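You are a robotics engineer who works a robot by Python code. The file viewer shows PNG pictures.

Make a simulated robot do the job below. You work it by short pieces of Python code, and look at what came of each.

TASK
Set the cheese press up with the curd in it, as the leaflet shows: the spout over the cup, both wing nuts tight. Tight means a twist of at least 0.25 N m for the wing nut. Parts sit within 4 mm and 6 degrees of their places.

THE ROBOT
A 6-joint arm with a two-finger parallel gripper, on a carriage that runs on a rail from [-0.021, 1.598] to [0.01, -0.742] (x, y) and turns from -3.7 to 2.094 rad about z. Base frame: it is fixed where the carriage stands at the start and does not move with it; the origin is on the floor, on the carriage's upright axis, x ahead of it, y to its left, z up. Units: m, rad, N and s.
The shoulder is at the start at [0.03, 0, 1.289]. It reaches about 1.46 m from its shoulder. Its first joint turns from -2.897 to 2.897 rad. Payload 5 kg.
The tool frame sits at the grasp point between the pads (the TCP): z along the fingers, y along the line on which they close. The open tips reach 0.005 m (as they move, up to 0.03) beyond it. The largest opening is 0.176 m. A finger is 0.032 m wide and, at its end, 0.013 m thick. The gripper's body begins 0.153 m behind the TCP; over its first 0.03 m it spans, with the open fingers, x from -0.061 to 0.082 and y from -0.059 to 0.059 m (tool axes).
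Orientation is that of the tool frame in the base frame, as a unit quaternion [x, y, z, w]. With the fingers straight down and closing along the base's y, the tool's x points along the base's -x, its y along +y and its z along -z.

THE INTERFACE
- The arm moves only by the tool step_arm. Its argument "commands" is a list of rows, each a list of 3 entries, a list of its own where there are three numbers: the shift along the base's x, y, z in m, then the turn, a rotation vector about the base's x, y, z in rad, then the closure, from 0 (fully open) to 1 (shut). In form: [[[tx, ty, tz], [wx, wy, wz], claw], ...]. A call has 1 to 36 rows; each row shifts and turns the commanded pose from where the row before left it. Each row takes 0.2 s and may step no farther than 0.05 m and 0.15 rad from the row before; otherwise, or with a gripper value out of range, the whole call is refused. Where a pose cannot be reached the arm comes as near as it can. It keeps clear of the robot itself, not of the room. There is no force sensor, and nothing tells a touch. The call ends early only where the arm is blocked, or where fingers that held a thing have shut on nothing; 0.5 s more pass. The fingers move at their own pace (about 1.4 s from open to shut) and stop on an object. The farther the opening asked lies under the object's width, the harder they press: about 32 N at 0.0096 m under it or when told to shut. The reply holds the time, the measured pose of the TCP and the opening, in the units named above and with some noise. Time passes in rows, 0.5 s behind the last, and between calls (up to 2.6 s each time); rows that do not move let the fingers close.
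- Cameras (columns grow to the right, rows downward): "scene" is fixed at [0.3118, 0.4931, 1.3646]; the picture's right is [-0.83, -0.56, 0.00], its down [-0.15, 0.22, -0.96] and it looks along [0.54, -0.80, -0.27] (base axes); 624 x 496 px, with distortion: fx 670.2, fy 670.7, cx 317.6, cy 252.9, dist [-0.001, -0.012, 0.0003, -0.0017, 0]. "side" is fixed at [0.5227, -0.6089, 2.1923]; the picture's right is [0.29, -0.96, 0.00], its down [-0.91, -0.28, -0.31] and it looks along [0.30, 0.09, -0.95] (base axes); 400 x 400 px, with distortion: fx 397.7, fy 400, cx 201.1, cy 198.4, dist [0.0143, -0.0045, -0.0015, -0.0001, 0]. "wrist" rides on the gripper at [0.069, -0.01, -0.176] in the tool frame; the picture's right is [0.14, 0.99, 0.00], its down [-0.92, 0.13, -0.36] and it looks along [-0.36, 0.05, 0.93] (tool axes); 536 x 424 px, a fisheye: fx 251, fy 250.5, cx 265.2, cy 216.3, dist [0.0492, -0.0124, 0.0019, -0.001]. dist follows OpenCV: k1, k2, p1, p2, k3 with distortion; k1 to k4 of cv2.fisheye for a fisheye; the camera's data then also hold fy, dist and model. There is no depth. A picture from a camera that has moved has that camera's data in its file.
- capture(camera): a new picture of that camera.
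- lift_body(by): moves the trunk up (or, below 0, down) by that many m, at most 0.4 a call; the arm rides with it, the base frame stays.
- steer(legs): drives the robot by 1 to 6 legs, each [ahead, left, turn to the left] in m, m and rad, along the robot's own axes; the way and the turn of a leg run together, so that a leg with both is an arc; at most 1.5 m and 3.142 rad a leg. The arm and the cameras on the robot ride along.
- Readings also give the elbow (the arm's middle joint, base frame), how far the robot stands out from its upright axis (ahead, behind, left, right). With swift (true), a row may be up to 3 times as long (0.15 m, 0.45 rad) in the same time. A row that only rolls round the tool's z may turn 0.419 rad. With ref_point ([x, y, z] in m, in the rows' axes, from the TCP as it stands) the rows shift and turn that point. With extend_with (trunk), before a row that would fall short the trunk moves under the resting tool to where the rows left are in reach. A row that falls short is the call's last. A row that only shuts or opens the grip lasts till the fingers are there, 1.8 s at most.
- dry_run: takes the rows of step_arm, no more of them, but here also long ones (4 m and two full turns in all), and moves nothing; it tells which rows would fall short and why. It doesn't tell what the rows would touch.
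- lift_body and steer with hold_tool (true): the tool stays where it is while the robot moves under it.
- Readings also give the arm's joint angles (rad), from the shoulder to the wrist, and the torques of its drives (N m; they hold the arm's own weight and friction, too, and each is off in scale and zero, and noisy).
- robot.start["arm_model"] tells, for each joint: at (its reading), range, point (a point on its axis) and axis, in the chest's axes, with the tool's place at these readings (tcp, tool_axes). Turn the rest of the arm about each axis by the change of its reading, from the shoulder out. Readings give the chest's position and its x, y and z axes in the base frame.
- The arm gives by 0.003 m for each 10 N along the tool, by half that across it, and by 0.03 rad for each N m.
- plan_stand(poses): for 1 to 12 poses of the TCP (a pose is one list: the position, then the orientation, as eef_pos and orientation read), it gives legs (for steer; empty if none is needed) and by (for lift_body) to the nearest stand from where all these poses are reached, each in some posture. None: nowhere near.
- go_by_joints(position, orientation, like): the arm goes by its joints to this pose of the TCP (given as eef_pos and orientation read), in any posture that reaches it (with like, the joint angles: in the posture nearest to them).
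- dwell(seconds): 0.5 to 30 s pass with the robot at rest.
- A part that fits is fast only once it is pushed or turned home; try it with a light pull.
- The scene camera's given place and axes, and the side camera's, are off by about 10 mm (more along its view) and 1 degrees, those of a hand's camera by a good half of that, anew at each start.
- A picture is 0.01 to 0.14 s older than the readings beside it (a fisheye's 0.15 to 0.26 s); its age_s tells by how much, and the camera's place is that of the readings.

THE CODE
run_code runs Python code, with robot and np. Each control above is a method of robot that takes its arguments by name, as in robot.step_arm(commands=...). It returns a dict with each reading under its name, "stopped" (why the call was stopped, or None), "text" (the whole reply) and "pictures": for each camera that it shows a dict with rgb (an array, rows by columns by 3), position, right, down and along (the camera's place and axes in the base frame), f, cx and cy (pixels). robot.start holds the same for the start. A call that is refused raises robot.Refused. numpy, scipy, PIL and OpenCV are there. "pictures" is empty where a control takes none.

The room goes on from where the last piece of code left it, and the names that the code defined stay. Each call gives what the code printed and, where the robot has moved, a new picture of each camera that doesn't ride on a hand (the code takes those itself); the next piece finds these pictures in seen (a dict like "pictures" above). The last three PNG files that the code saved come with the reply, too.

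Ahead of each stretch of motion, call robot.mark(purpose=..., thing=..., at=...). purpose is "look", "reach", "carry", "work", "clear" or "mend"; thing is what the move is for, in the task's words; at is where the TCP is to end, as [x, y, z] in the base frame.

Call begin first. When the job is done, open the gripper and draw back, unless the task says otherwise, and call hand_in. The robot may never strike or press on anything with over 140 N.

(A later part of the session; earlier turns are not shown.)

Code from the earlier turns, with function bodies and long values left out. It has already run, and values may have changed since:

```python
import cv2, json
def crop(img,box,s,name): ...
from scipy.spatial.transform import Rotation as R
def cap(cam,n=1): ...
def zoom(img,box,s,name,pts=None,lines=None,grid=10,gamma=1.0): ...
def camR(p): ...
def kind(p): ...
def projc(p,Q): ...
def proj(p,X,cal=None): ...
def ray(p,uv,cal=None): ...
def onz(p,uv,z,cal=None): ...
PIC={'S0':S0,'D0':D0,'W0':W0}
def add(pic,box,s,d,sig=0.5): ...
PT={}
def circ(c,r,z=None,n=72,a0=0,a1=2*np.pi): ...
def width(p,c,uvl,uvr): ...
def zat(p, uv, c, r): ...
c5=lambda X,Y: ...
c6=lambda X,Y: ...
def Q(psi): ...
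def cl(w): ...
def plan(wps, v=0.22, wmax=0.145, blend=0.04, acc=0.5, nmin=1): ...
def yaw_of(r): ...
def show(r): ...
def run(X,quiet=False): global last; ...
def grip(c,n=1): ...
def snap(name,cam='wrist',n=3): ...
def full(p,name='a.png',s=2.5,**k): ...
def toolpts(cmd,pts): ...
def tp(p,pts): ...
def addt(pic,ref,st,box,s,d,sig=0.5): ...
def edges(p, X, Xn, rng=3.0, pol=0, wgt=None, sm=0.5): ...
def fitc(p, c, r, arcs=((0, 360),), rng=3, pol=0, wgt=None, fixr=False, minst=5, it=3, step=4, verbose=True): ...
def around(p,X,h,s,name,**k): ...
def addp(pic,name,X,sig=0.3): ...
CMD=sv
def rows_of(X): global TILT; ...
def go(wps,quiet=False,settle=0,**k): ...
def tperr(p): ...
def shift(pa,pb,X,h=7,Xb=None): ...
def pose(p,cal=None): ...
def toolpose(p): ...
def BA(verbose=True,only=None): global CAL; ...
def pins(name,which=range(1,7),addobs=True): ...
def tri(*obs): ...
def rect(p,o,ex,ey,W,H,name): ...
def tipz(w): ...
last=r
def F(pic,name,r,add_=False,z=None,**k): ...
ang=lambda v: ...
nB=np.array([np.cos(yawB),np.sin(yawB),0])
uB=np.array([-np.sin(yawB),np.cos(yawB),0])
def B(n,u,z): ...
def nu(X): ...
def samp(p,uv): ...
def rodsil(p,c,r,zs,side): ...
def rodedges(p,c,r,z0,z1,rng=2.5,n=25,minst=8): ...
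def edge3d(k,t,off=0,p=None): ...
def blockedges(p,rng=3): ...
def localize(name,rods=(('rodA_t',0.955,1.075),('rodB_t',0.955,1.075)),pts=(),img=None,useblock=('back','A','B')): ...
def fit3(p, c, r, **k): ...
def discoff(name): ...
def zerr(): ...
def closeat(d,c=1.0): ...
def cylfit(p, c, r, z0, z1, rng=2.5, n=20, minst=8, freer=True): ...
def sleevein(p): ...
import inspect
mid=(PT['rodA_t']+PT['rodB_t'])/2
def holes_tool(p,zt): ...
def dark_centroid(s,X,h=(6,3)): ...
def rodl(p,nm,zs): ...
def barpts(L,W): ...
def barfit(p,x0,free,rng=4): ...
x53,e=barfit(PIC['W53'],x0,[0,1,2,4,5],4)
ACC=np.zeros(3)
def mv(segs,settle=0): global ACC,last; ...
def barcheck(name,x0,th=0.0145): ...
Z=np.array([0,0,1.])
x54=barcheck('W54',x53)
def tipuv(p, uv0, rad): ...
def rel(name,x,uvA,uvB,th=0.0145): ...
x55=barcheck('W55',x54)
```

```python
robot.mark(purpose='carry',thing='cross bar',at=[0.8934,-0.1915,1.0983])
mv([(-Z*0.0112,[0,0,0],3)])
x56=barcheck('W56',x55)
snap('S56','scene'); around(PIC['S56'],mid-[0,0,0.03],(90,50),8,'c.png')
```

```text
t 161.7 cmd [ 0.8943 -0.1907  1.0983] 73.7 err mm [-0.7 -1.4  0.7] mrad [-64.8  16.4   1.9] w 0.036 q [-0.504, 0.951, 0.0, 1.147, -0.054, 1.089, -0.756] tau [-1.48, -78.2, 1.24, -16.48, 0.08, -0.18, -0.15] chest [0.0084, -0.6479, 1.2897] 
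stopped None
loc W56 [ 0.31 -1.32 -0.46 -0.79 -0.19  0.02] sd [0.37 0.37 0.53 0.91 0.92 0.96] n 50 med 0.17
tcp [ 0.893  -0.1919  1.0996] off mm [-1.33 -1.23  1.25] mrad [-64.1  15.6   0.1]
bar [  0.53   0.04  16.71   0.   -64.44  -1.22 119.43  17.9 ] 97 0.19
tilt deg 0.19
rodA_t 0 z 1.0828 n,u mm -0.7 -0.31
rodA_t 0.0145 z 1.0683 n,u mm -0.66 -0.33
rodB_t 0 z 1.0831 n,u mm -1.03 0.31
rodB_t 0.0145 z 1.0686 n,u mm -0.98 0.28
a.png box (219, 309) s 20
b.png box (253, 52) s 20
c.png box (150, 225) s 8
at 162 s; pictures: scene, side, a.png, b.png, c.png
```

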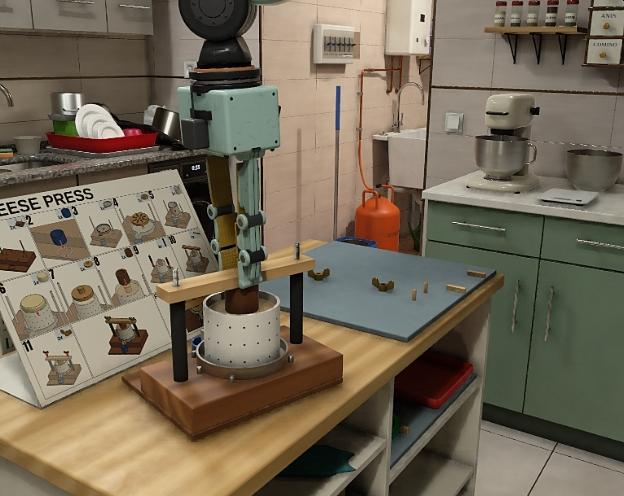

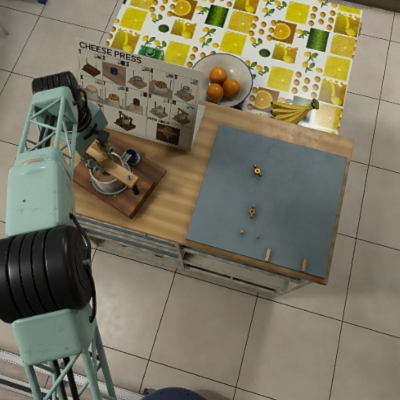

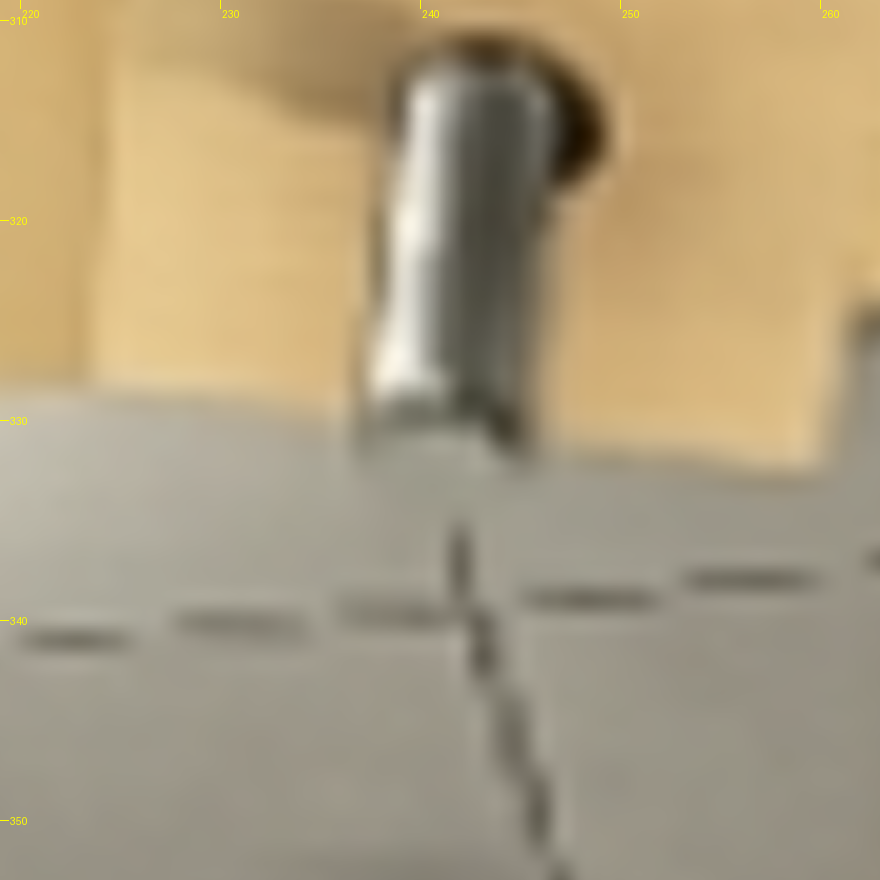

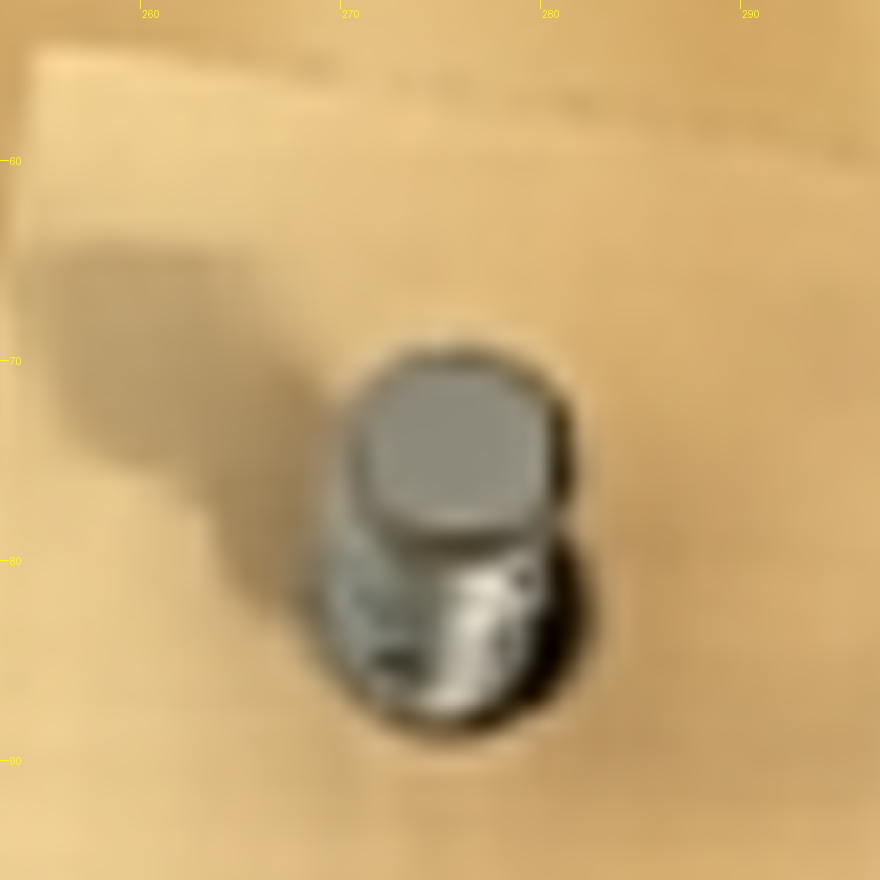

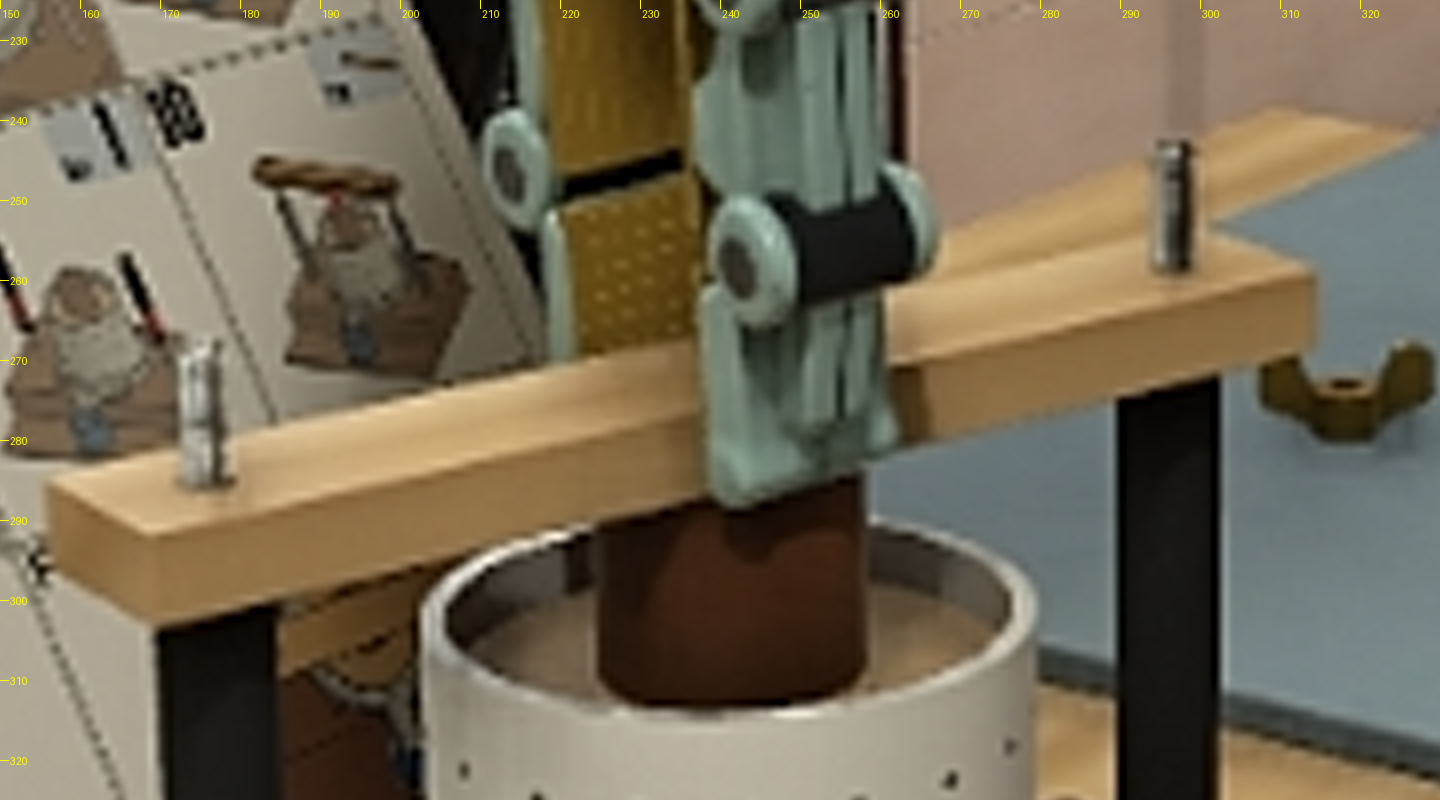

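```python
p0=CMD['p'].copy()
robot.mark(purpose='clear',thing='cross bar',at=(p0+[0,0,0.0]).round(4).tolist())
grip(cl(0.052))
n2=PT['nut2']
robot.mark(purpose='reach',thing='wing nut',at=[round(n2[0],4),round(n2[1],4),0.9435])
TILT=-ACC.copy(); ACC=np.zeros(3)
go([(p0+[0,0,0.075],70,cl(0.052)),([0.915,-0.40,1.165],40,cl(0.046)),([n2[0]+0.001,n2[1],1.06],6,cl(0.04)),([n2[0]+0.001,n2[1],0.975],4,cl(0.04))],blend=[0.04,0.1,0.06],settle=1)
snap('W57'); snap('S57','scene')
p=PIC['W57']; tperr(p)
full(p,'a.png')
around(p,n2,40,12,'b.png',lines=[proj(p,circ(n2,0.0041,n2[2])),proj(p,circ(n2,0.009,n2[2]))])
around(PIC['S57'],mid-[0,0,0.05],(100,80),7,'c.png')
```

```text
t 162.4 cmd [ 0.8943 -0.1907  1.0983] 73.7 err mm [-0.7 -1.5  0.6] mrad [-56.8  22.4   0.7] w 0.0518 q [-0.503, 0.953, 0.0, 1.147, -0.044, 1.091, -0.763] tau [-0.8, -78.29, 1.34, -17.19, -0.07, 0.11, -0.07] chest [0.0084, -0.648, 1.2897] 
t 166.4 cmd [ 0.9231 -0.6767  0.975 ] 4.0 err mm [-3.7 -1.4  1.2] mrad [-2.1  3.9  4.2] w 0.0389 q [0.037, 0.93, 0.0, 1.517, -0.003, 0.698, -0.105] tau [-1.95, -73.0, 1.33, -13.4, -0.06, -0.02, -0.02] chest [0.0082, -0.648, 1.2897] 
tcp [ 0.9199 -0.6785  0.9765] off mm [-3.24 -1.81  1.55] mrad [-1.3  3.4  2.2]
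b.png box (219, 163) s 12
c.png box (140, 208) s 7
at 166 s; pictures: scene, side, a.png, b.png, c.png
```

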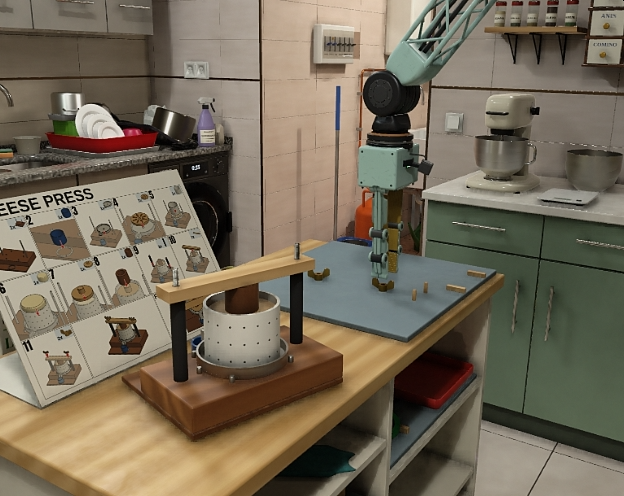

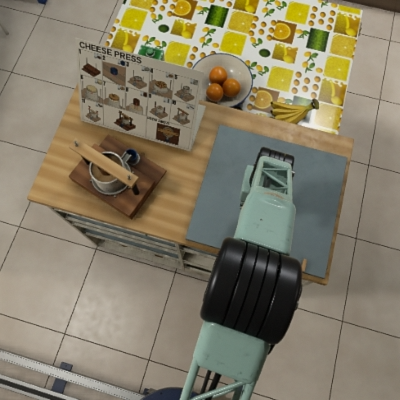

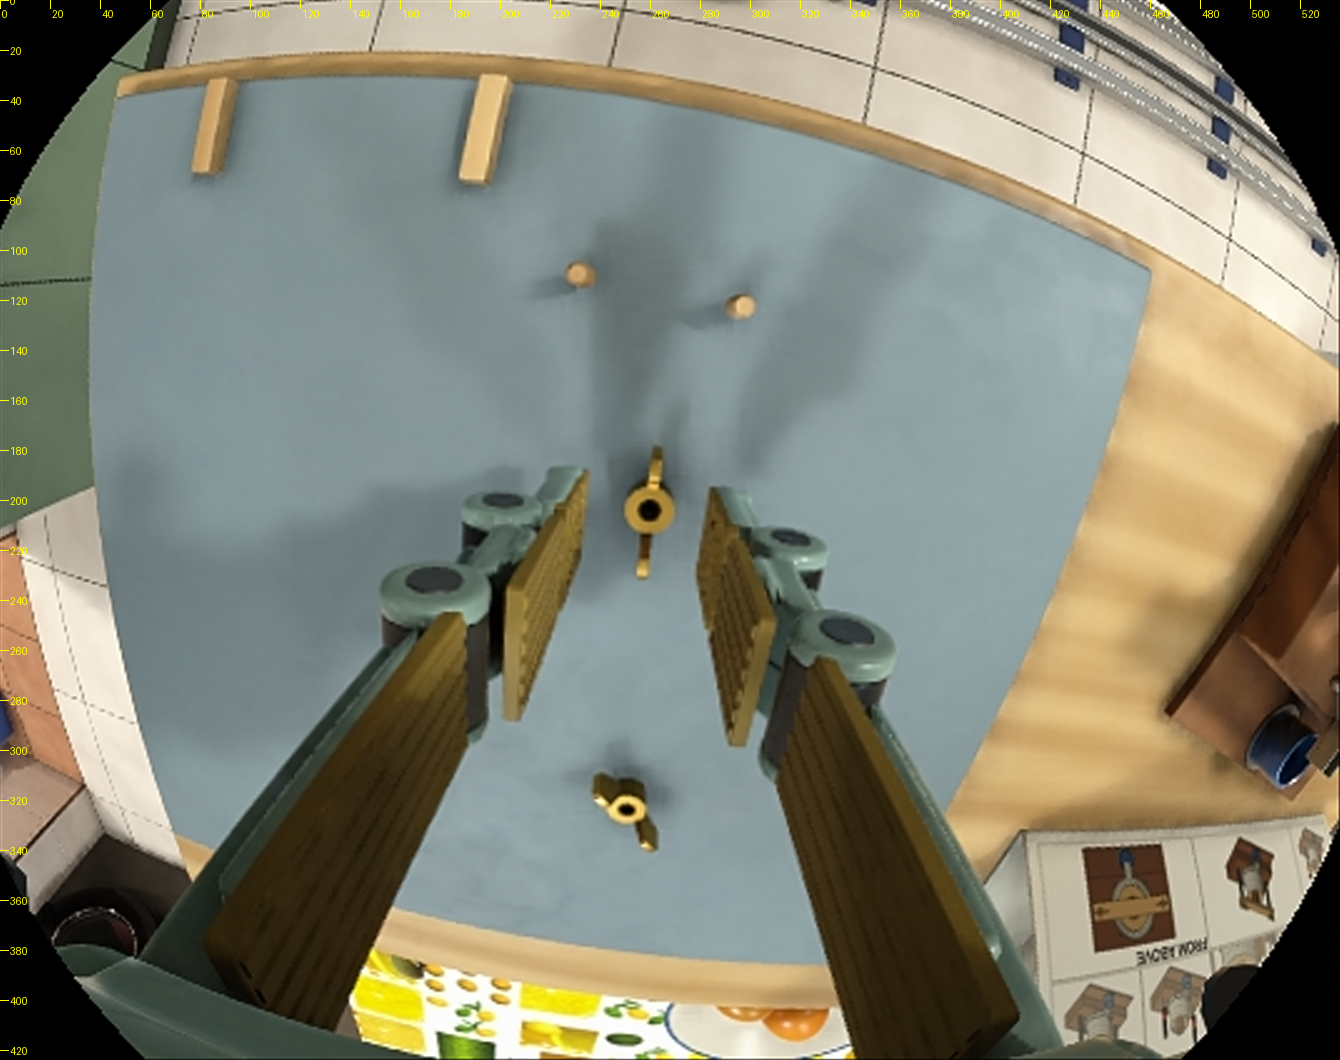

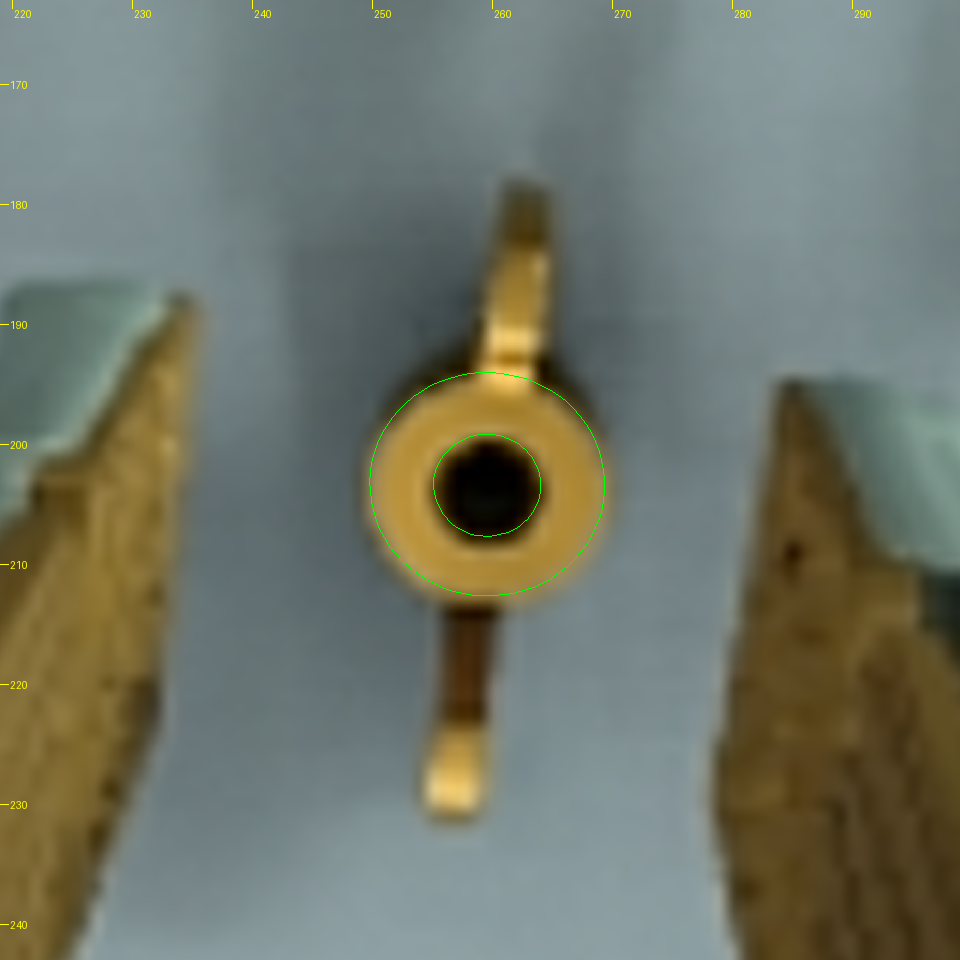

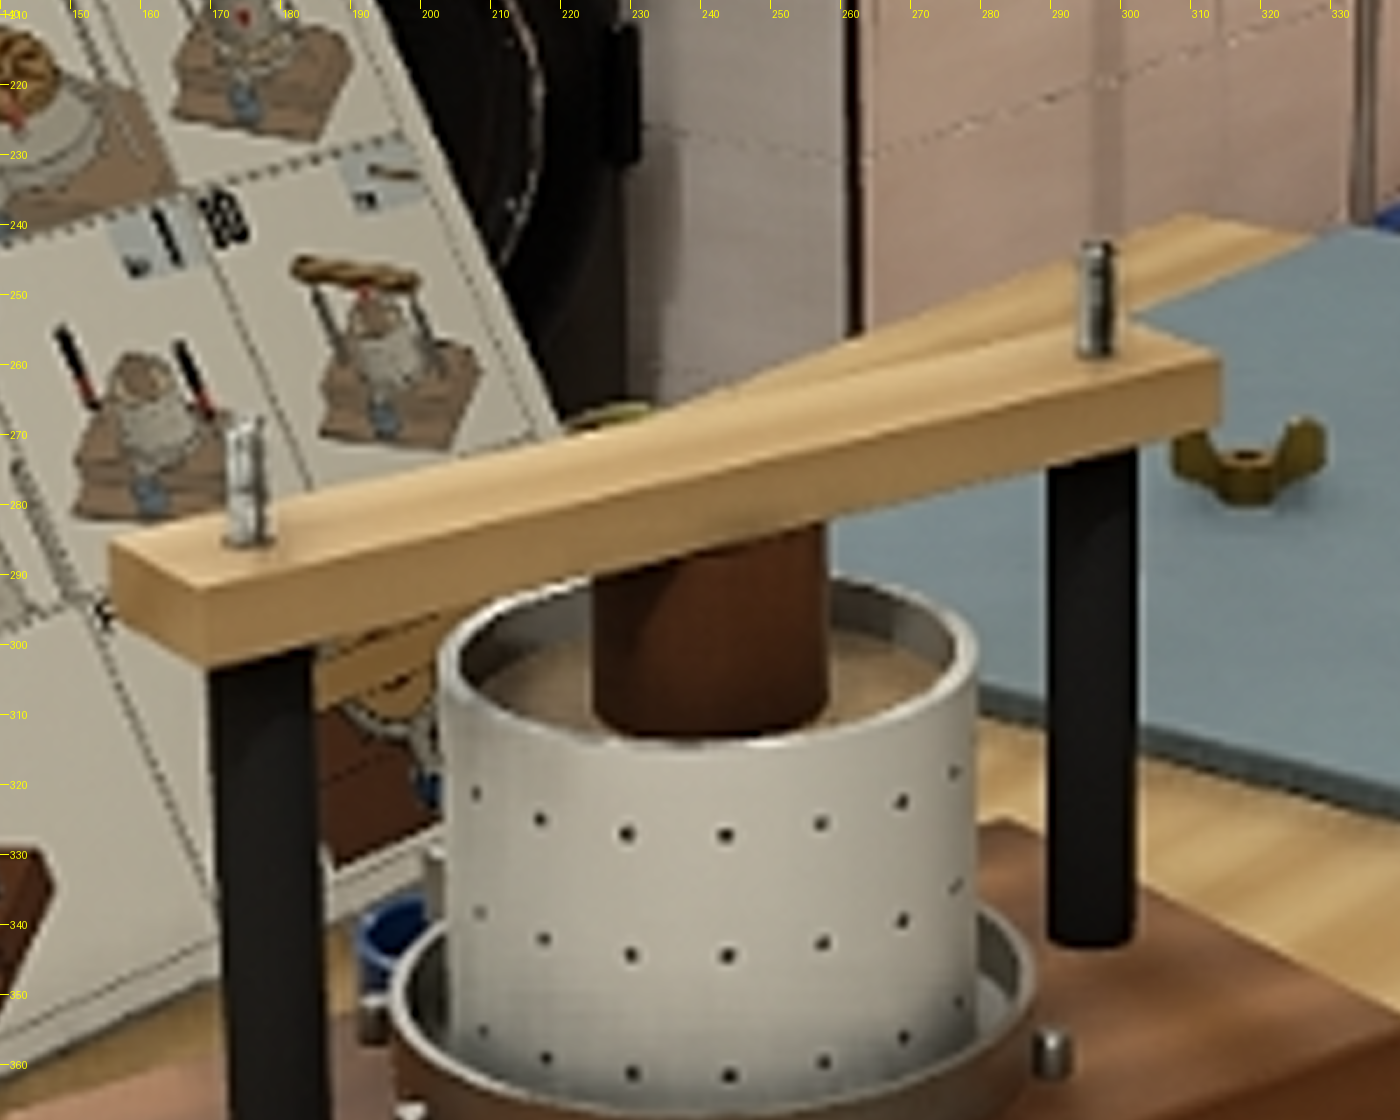

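```python
p=PIC['W57']; o,Rt=tperr(p)
c,r,e=fitc(p,n2,0.0041,pol=1,step=10); print((c-o)@Rt, c-o)
a=onz(p,(262.6,184),0.933); b=onz(p,(256.8,228),0.934); print(a,b,np.degrees(np.arctan2(*(b-a)[[1,0]])))
c1,r1,e1=fitc(p,PT['nut1'],0.0041,pol=1,step=10)
around(PIC['S49'],n2,(18,14),28,'a.png',pts=[proj(PIC['S49'],np.r_[n2[:2],z]) for z in (0.9095,0.9227,0.934)])
around(p,PT['nut1'],25,18,'b.png',pts=e1)
around(PIC['S57'],n2+[0,0,0.015],(22,24),18,'c.png')
```

```text
tcp [ 0.9199 -0.6785  0.9765] off mm [-3.24 -1.81  1.55] mrad [-1.3  3.4  2.2]
circle [ 0.9227 -0.6765  0.0043] z 0.9227 n 36 / 36 med px 0.09
[-0.00309019  0.00180841  0.05386205] [ 0.00276851  0.00195356 -0.05387447]
[ 0.90118215 -0.67819851  0.933     ] [ 0.9419051  -0.67498214  0.934     ] 4.515937482710771
circle [ 1.071  -0.6575  0.0041] z 0.923 n 36 / 36 med px 0.01
a.png box (364, 270) s 28
b.png box (225, 297) s 18
c.png box (361, 253) s 18
at 166 s; pictures: a.png, b.png, c.png
```

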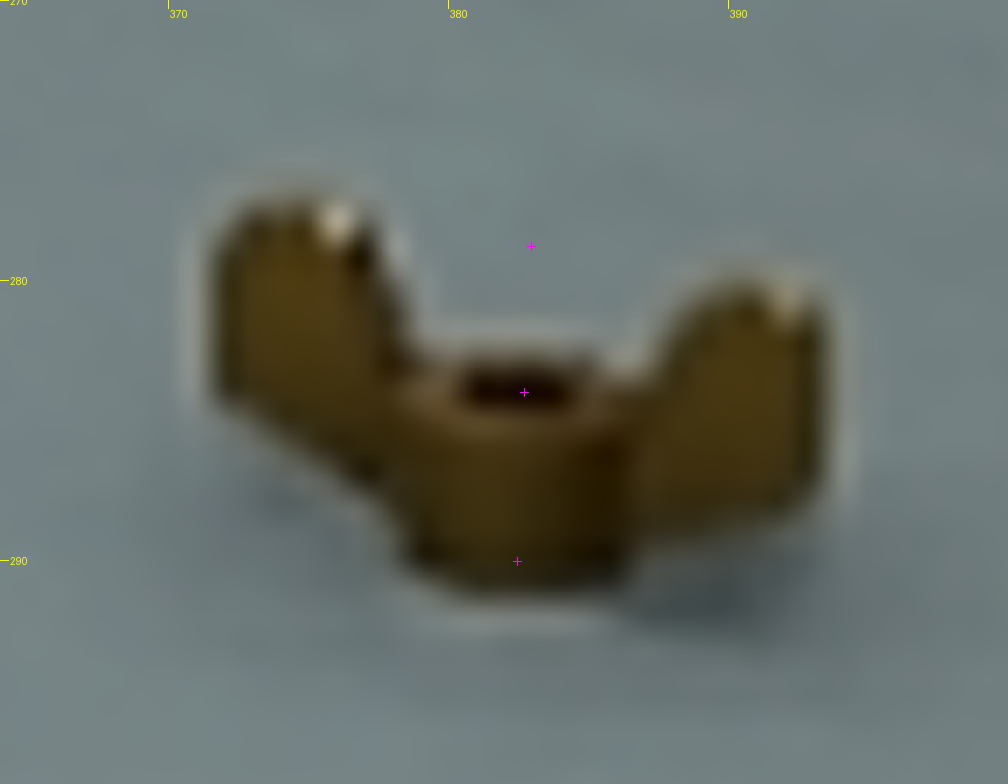

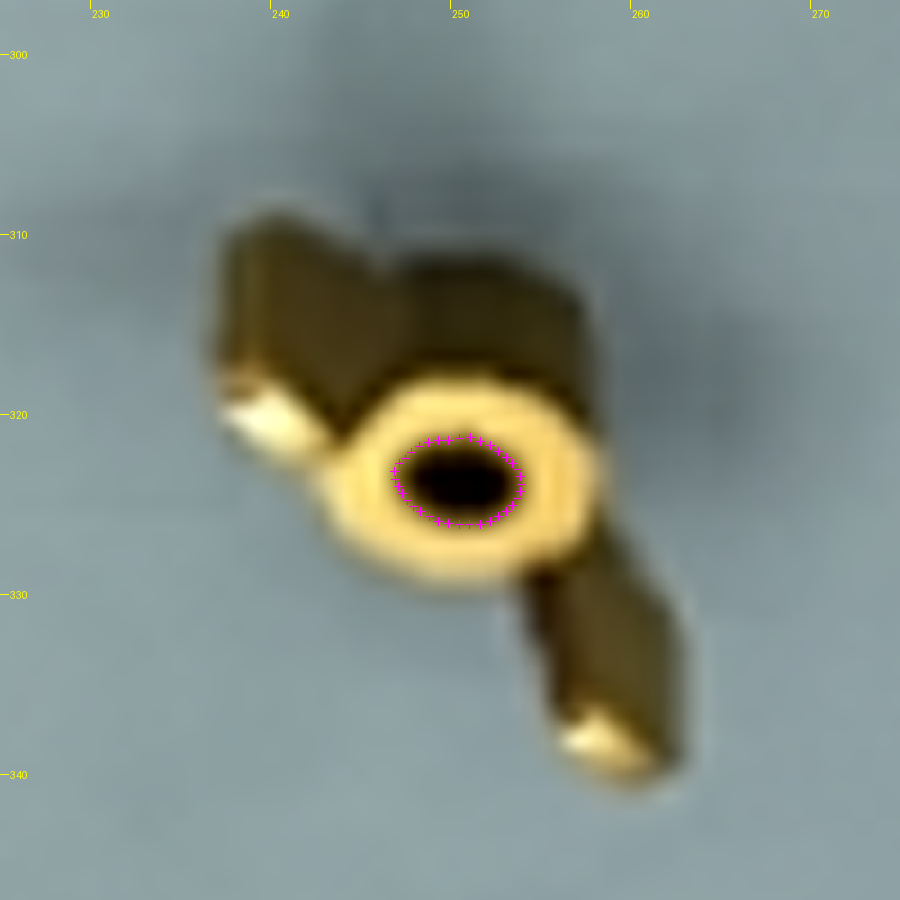

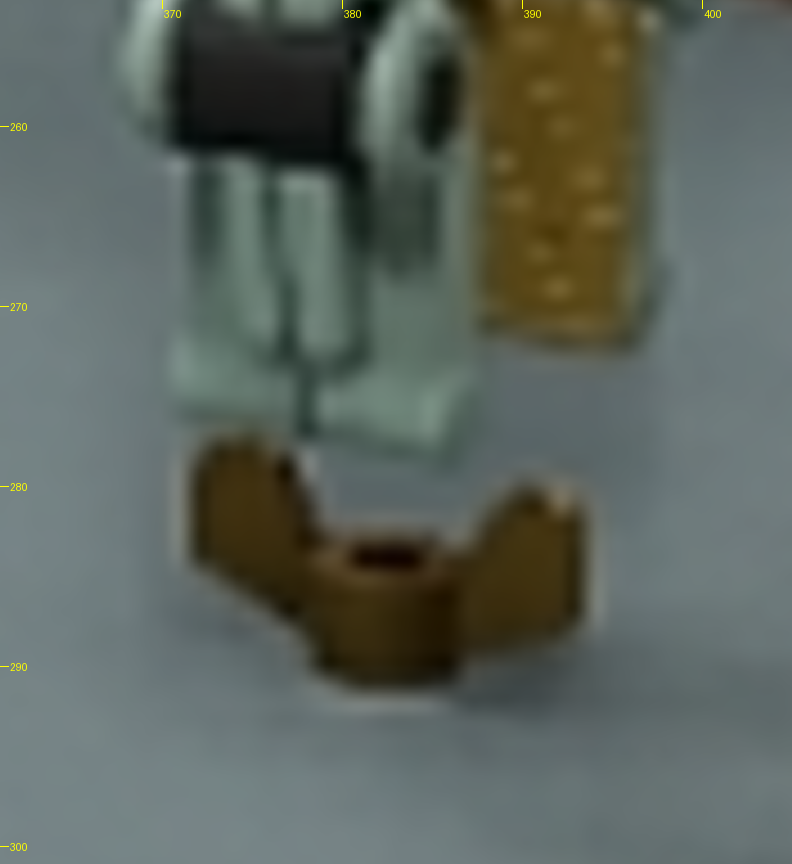

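```python
go([([CMD['p'][0]+0.0025,CMD['p'][1]+0.0018,0.942],4.3,cl(0.03))],v=0.08)
snap('W58'); p=PIC['W58']; o,Rt=tperr(p)
c,r,e=fitc(p,n2,0.0041,pol=1,step=10); print((c-o)@Rt, c-o)
around(p,n2,40,12,'b.png',pts=e)
snap('S58','scene'); around(PIC['S58'],n2+[0,0,0.015],(22,24),18,'c.png')
```

```text
t 167.4 cmd [ 0.9256 -0.6749  0.942 ] 4.3 err mm [-0.4 -1.5  1.3] mrad [-2.3  7.9 -1. ] w 0.0302 q [0.033, 0.974, 0.0, 1.501, -0.003, 0.674, -0.103] tau [-0.51, -73.84, 1.89, -13.14, 0.05, 0.0, -0.02] chest [0.0083, -0.648, 1.2897] 
tcp [ 0.9252 -0.6737  0.9433] off mm [-0.42  1.24  1.3 ] mrad [ 0.2  5.9 -0.6]
circle [ 0.9214 -0.6771  0.0034] z 0.9227 n 26 / 36 med px 0.4
[ 0.00392217 -0.00314892  0.02065096] [-0.00379901 -0.00342759 -0.0206296 ]
b.png box (214, 168) s 12
c.png box (361, 253) s 18
at 167 s; pictures: scene, side, b.png, c.png
```

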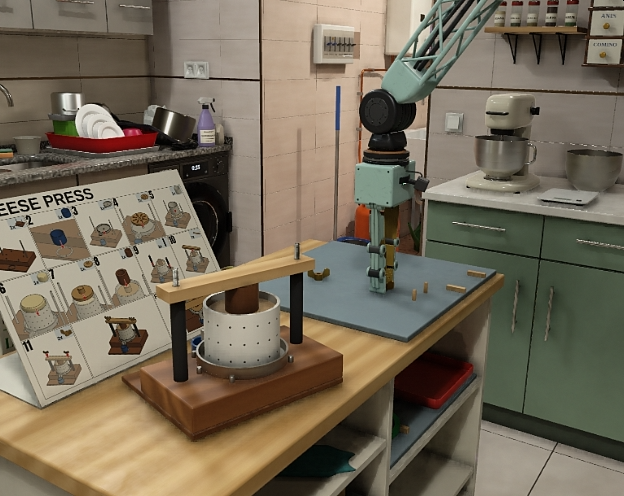

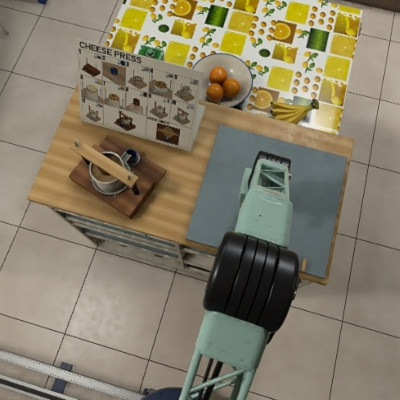

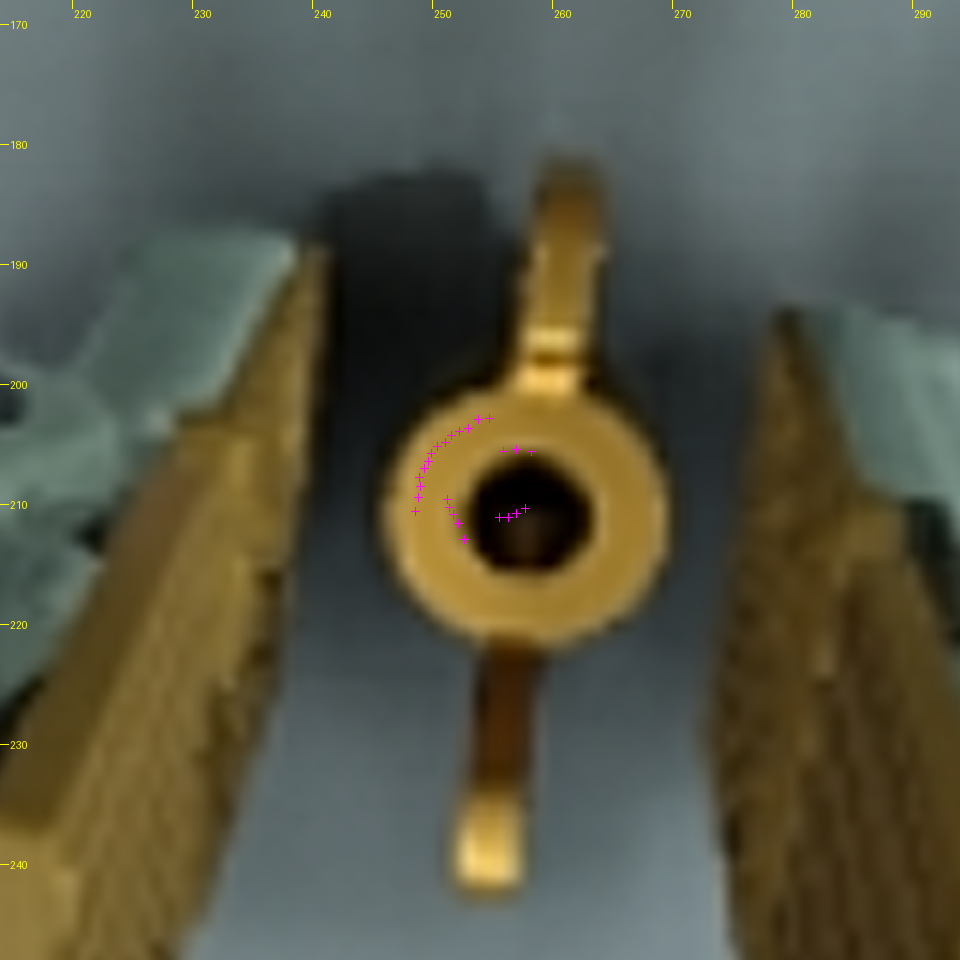

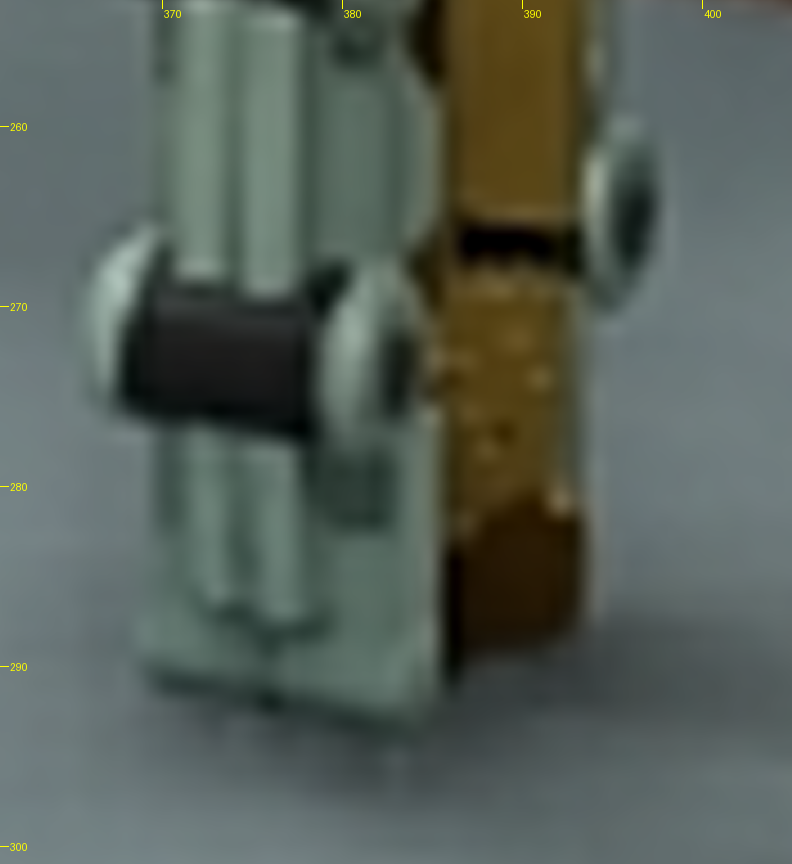

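```python
def nutfit(p,z=None,zt=None,uv=(257.7,210.8),r=0.0042):
    o,Rt=toolpose(p)
    if z is None: z=o[2]-zt
    c=onz(p,uv,z); c,r,e=fitc(p,c,r,pol=1,step=10,verbose=False); c,r,e=fitc(p,c,r,pol=1,step=10,verbose=False,rng=2)
    print('nut',c.round(4),'r',r.round(4),'px',proj(p,c).round(2),'tool mm',((c-o)@Rt*1000).round(2)); return c,e
c,e=nutfit(PIC['W58'],z=0.9227)
snap('W58b'); p=PIC['W58b']; tperr(p); c,e=nutfit(p,z=0.9227)
r=robot.capture(camera='wrist'); print(r['clock'],r['eef_pos'],r['orientation'])
r=robot.capture(camera='wrist'); print(r['clock'],r['eef_pos'],r['orientation'])
```

```text
nut [ 0.9232 -0.6733  0.9227] r 0.0042 px [258.01 211.01] tool mm [ 1.82  0.5  20.62]
tcp [ 0.9252 -0.6737  0.9433] off mm [-0.42  1.24  1.3 ] mrad [ 0.2  5.9 -0.6]
nut [ 0.9232 -0.6733  0.9227] r 0.0042 px [258. 211.] tool mm [ 1.83  0.5  20.62]
Traceback (most recent call last):
  File "code85", line 9, in <module>
    r=robot.capture(camera='wrist'); print(r['clock'],r['eef_pos'],r['orientation'])
                                           ~^^^^^^^^^
KeyError: 'clock'
at 167 s; pictures: none, as the robot has not moved
```

```python
x=np.r_[CMD['p'],CMD['psi'],CMD['c']]
x1=x+[-0.0013,0.0003,0,0,0]; x1[4]=cl(0.025); x2=x1.copy(); x2[4]=1
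run(np.array([x,x1,x2]))
print(last['chest axes'],last['robot x, y, heading'])
snap('W59'); p=PIC['W59']; o,Rt=tperr(p)
c,e=nutfit(p,z=0.9227,uv=(257.5,212.5))
around(p,c,40,12,'b.png',pts=e)
snap('S59','scene'); around(PIC['S59'],n2+[0,0,0.015],(22,24),18,'c.png')
```

```text
t 168.0 cmd [ 0.9243 -0.6746  0.942 ] 4.3 err mm [-0.4 -1.1 -0.1] mrad [ 4.1 -1.8 -1. ] w 0.0181 q [0.035, 0.969, 0.0, 1.513, 0.005, 0.658, -0.112] tau [-1.17, -73.6, 1.85, -13.2, 0.05, 0.03, -0.01] chest [0.0083, -0.6479, 1.2897] 
[[1.0, 0.0017, 0.0001], [-0.0017, 1.0, 0.0], [-0.0001, 0.0, 1.0]] [0.0108, -0.6459, 0.004]
tcp [ 0.9222 -0.676   0.9432] off mm [-2.11 -1.45  1.25] mrad [ 2.8 -1.5 -1.2]
nut [ 0.9209 -0.676   0.9227] r 0.0042 px [257.37 211.49] tool mm [ 1.38  0.06 20.54]
b.png box (217, 171) s 12
c.png box (361, 253) s 18
at 168 s; pictures: scene, side, b.png, c.png
```

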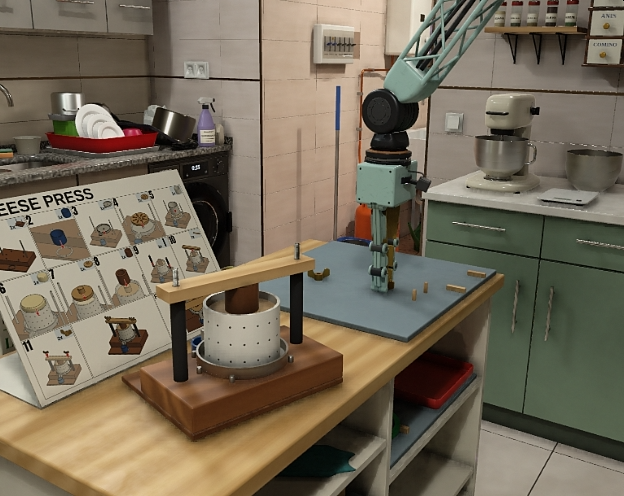

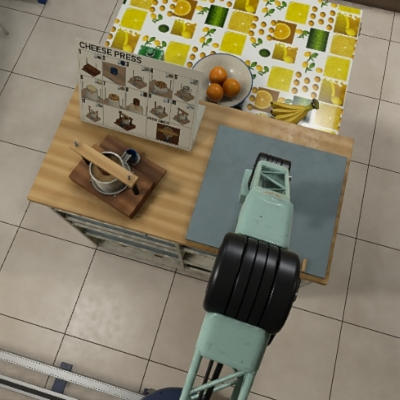

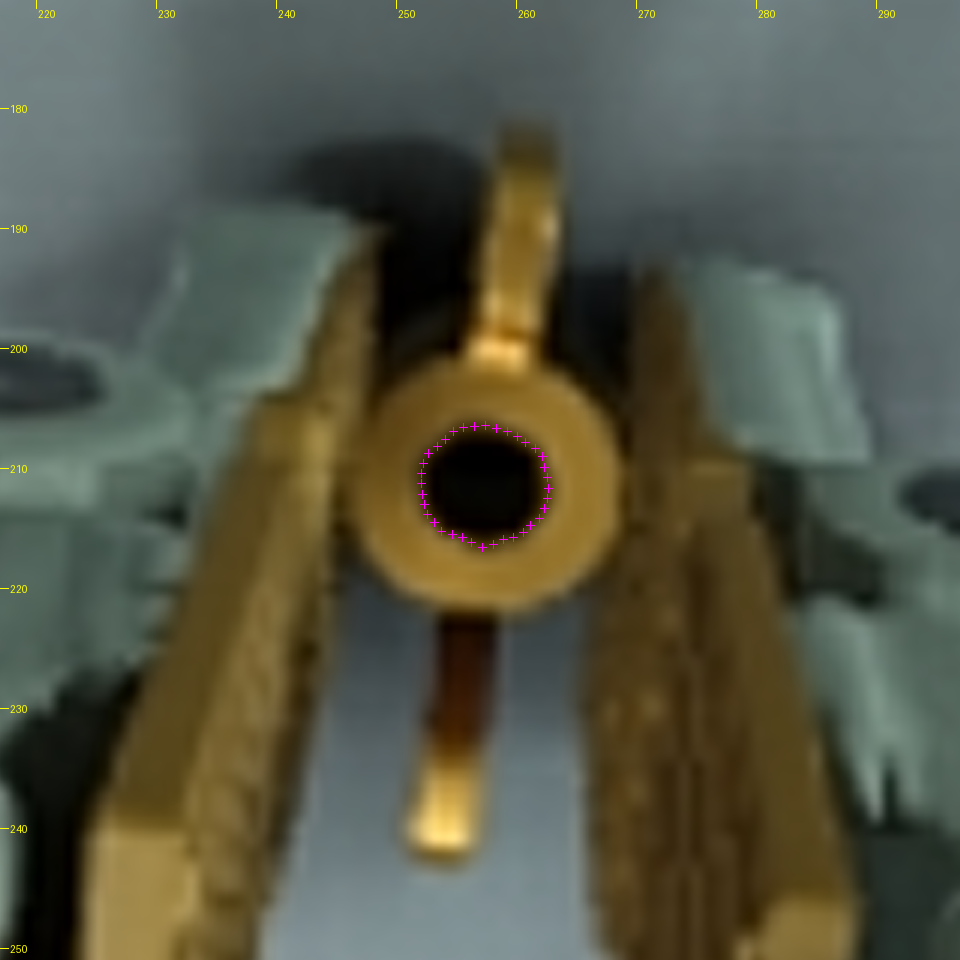

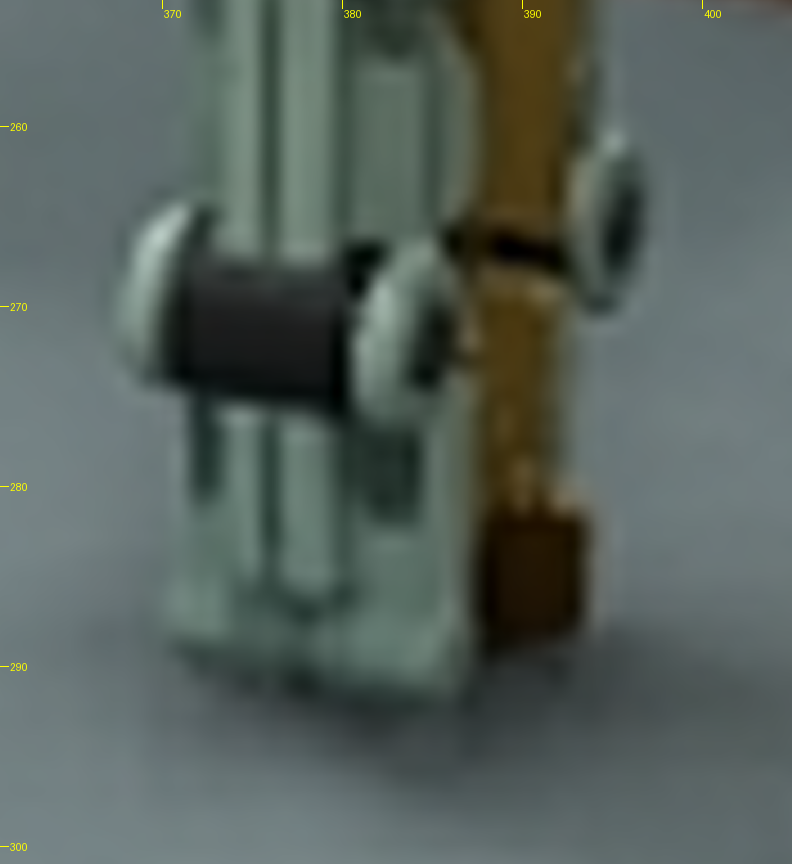

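```python
NT=np.array([0.00138,0.00006,0.02054])
A=PT['rodA_t']
robot.mark(purpose='carry',thing='wing nut',at=[round(A[0],4),round(A[1],4),1.135])
p0=CMD['p'].copy()
wps=[(p0+[0,0,0.06],22,None),([0.905,-0.42,1.19],118,None),([A[0]-0.013,A[1]-0.016,1.17],196,None)]
X=plan(wps,blend=[0.04,0.12]); print(len(X)); print(robot.dry_run(commands=rows_of(X))['text'][:300])
go(wps,blend=[0.04,0.12])
snap('W60'); p=PIC['W60']; o,Rt=tperr(p)
c,e=nutfit(p,zt=NT[2],uv=(257.4,211.5))
full(p,'a.png'); around(p,A,50,10,'b.png',pts=[proj(p,A)])
```

```text
27
every row is in reach
t 173.8 cmd [ 0.9082 -0.1133  1.17  ] 196.0 err mm [-0.7 -0.9 -0.4] mrad [ 5.9  0.8 -0.3] w 0.0181 q [-0.548, 0.969, 0.0, 0.946, 0.005, 1.223, -2.873] tau [-1.64, -80.07, 1.39, -19.43, -0.03, 0.08, 0.03] chest [0.0084, -0.6479, 1.2897] 
tcp [ 0.9069 -0.1137  1.171 ] off mm [-1.29 -0.32  1.  ] mrad [ 5.  -0.9 -1.5]
nut [ 0.9071 -0.1134  1.1505] r 0.0026 px [256.97 212.9 ] tool mm [ 0.16 -0.11 20.54]
b.png box (198, 127) s 10
at 174 s; pictures: scene, side, a.png, b.png
```

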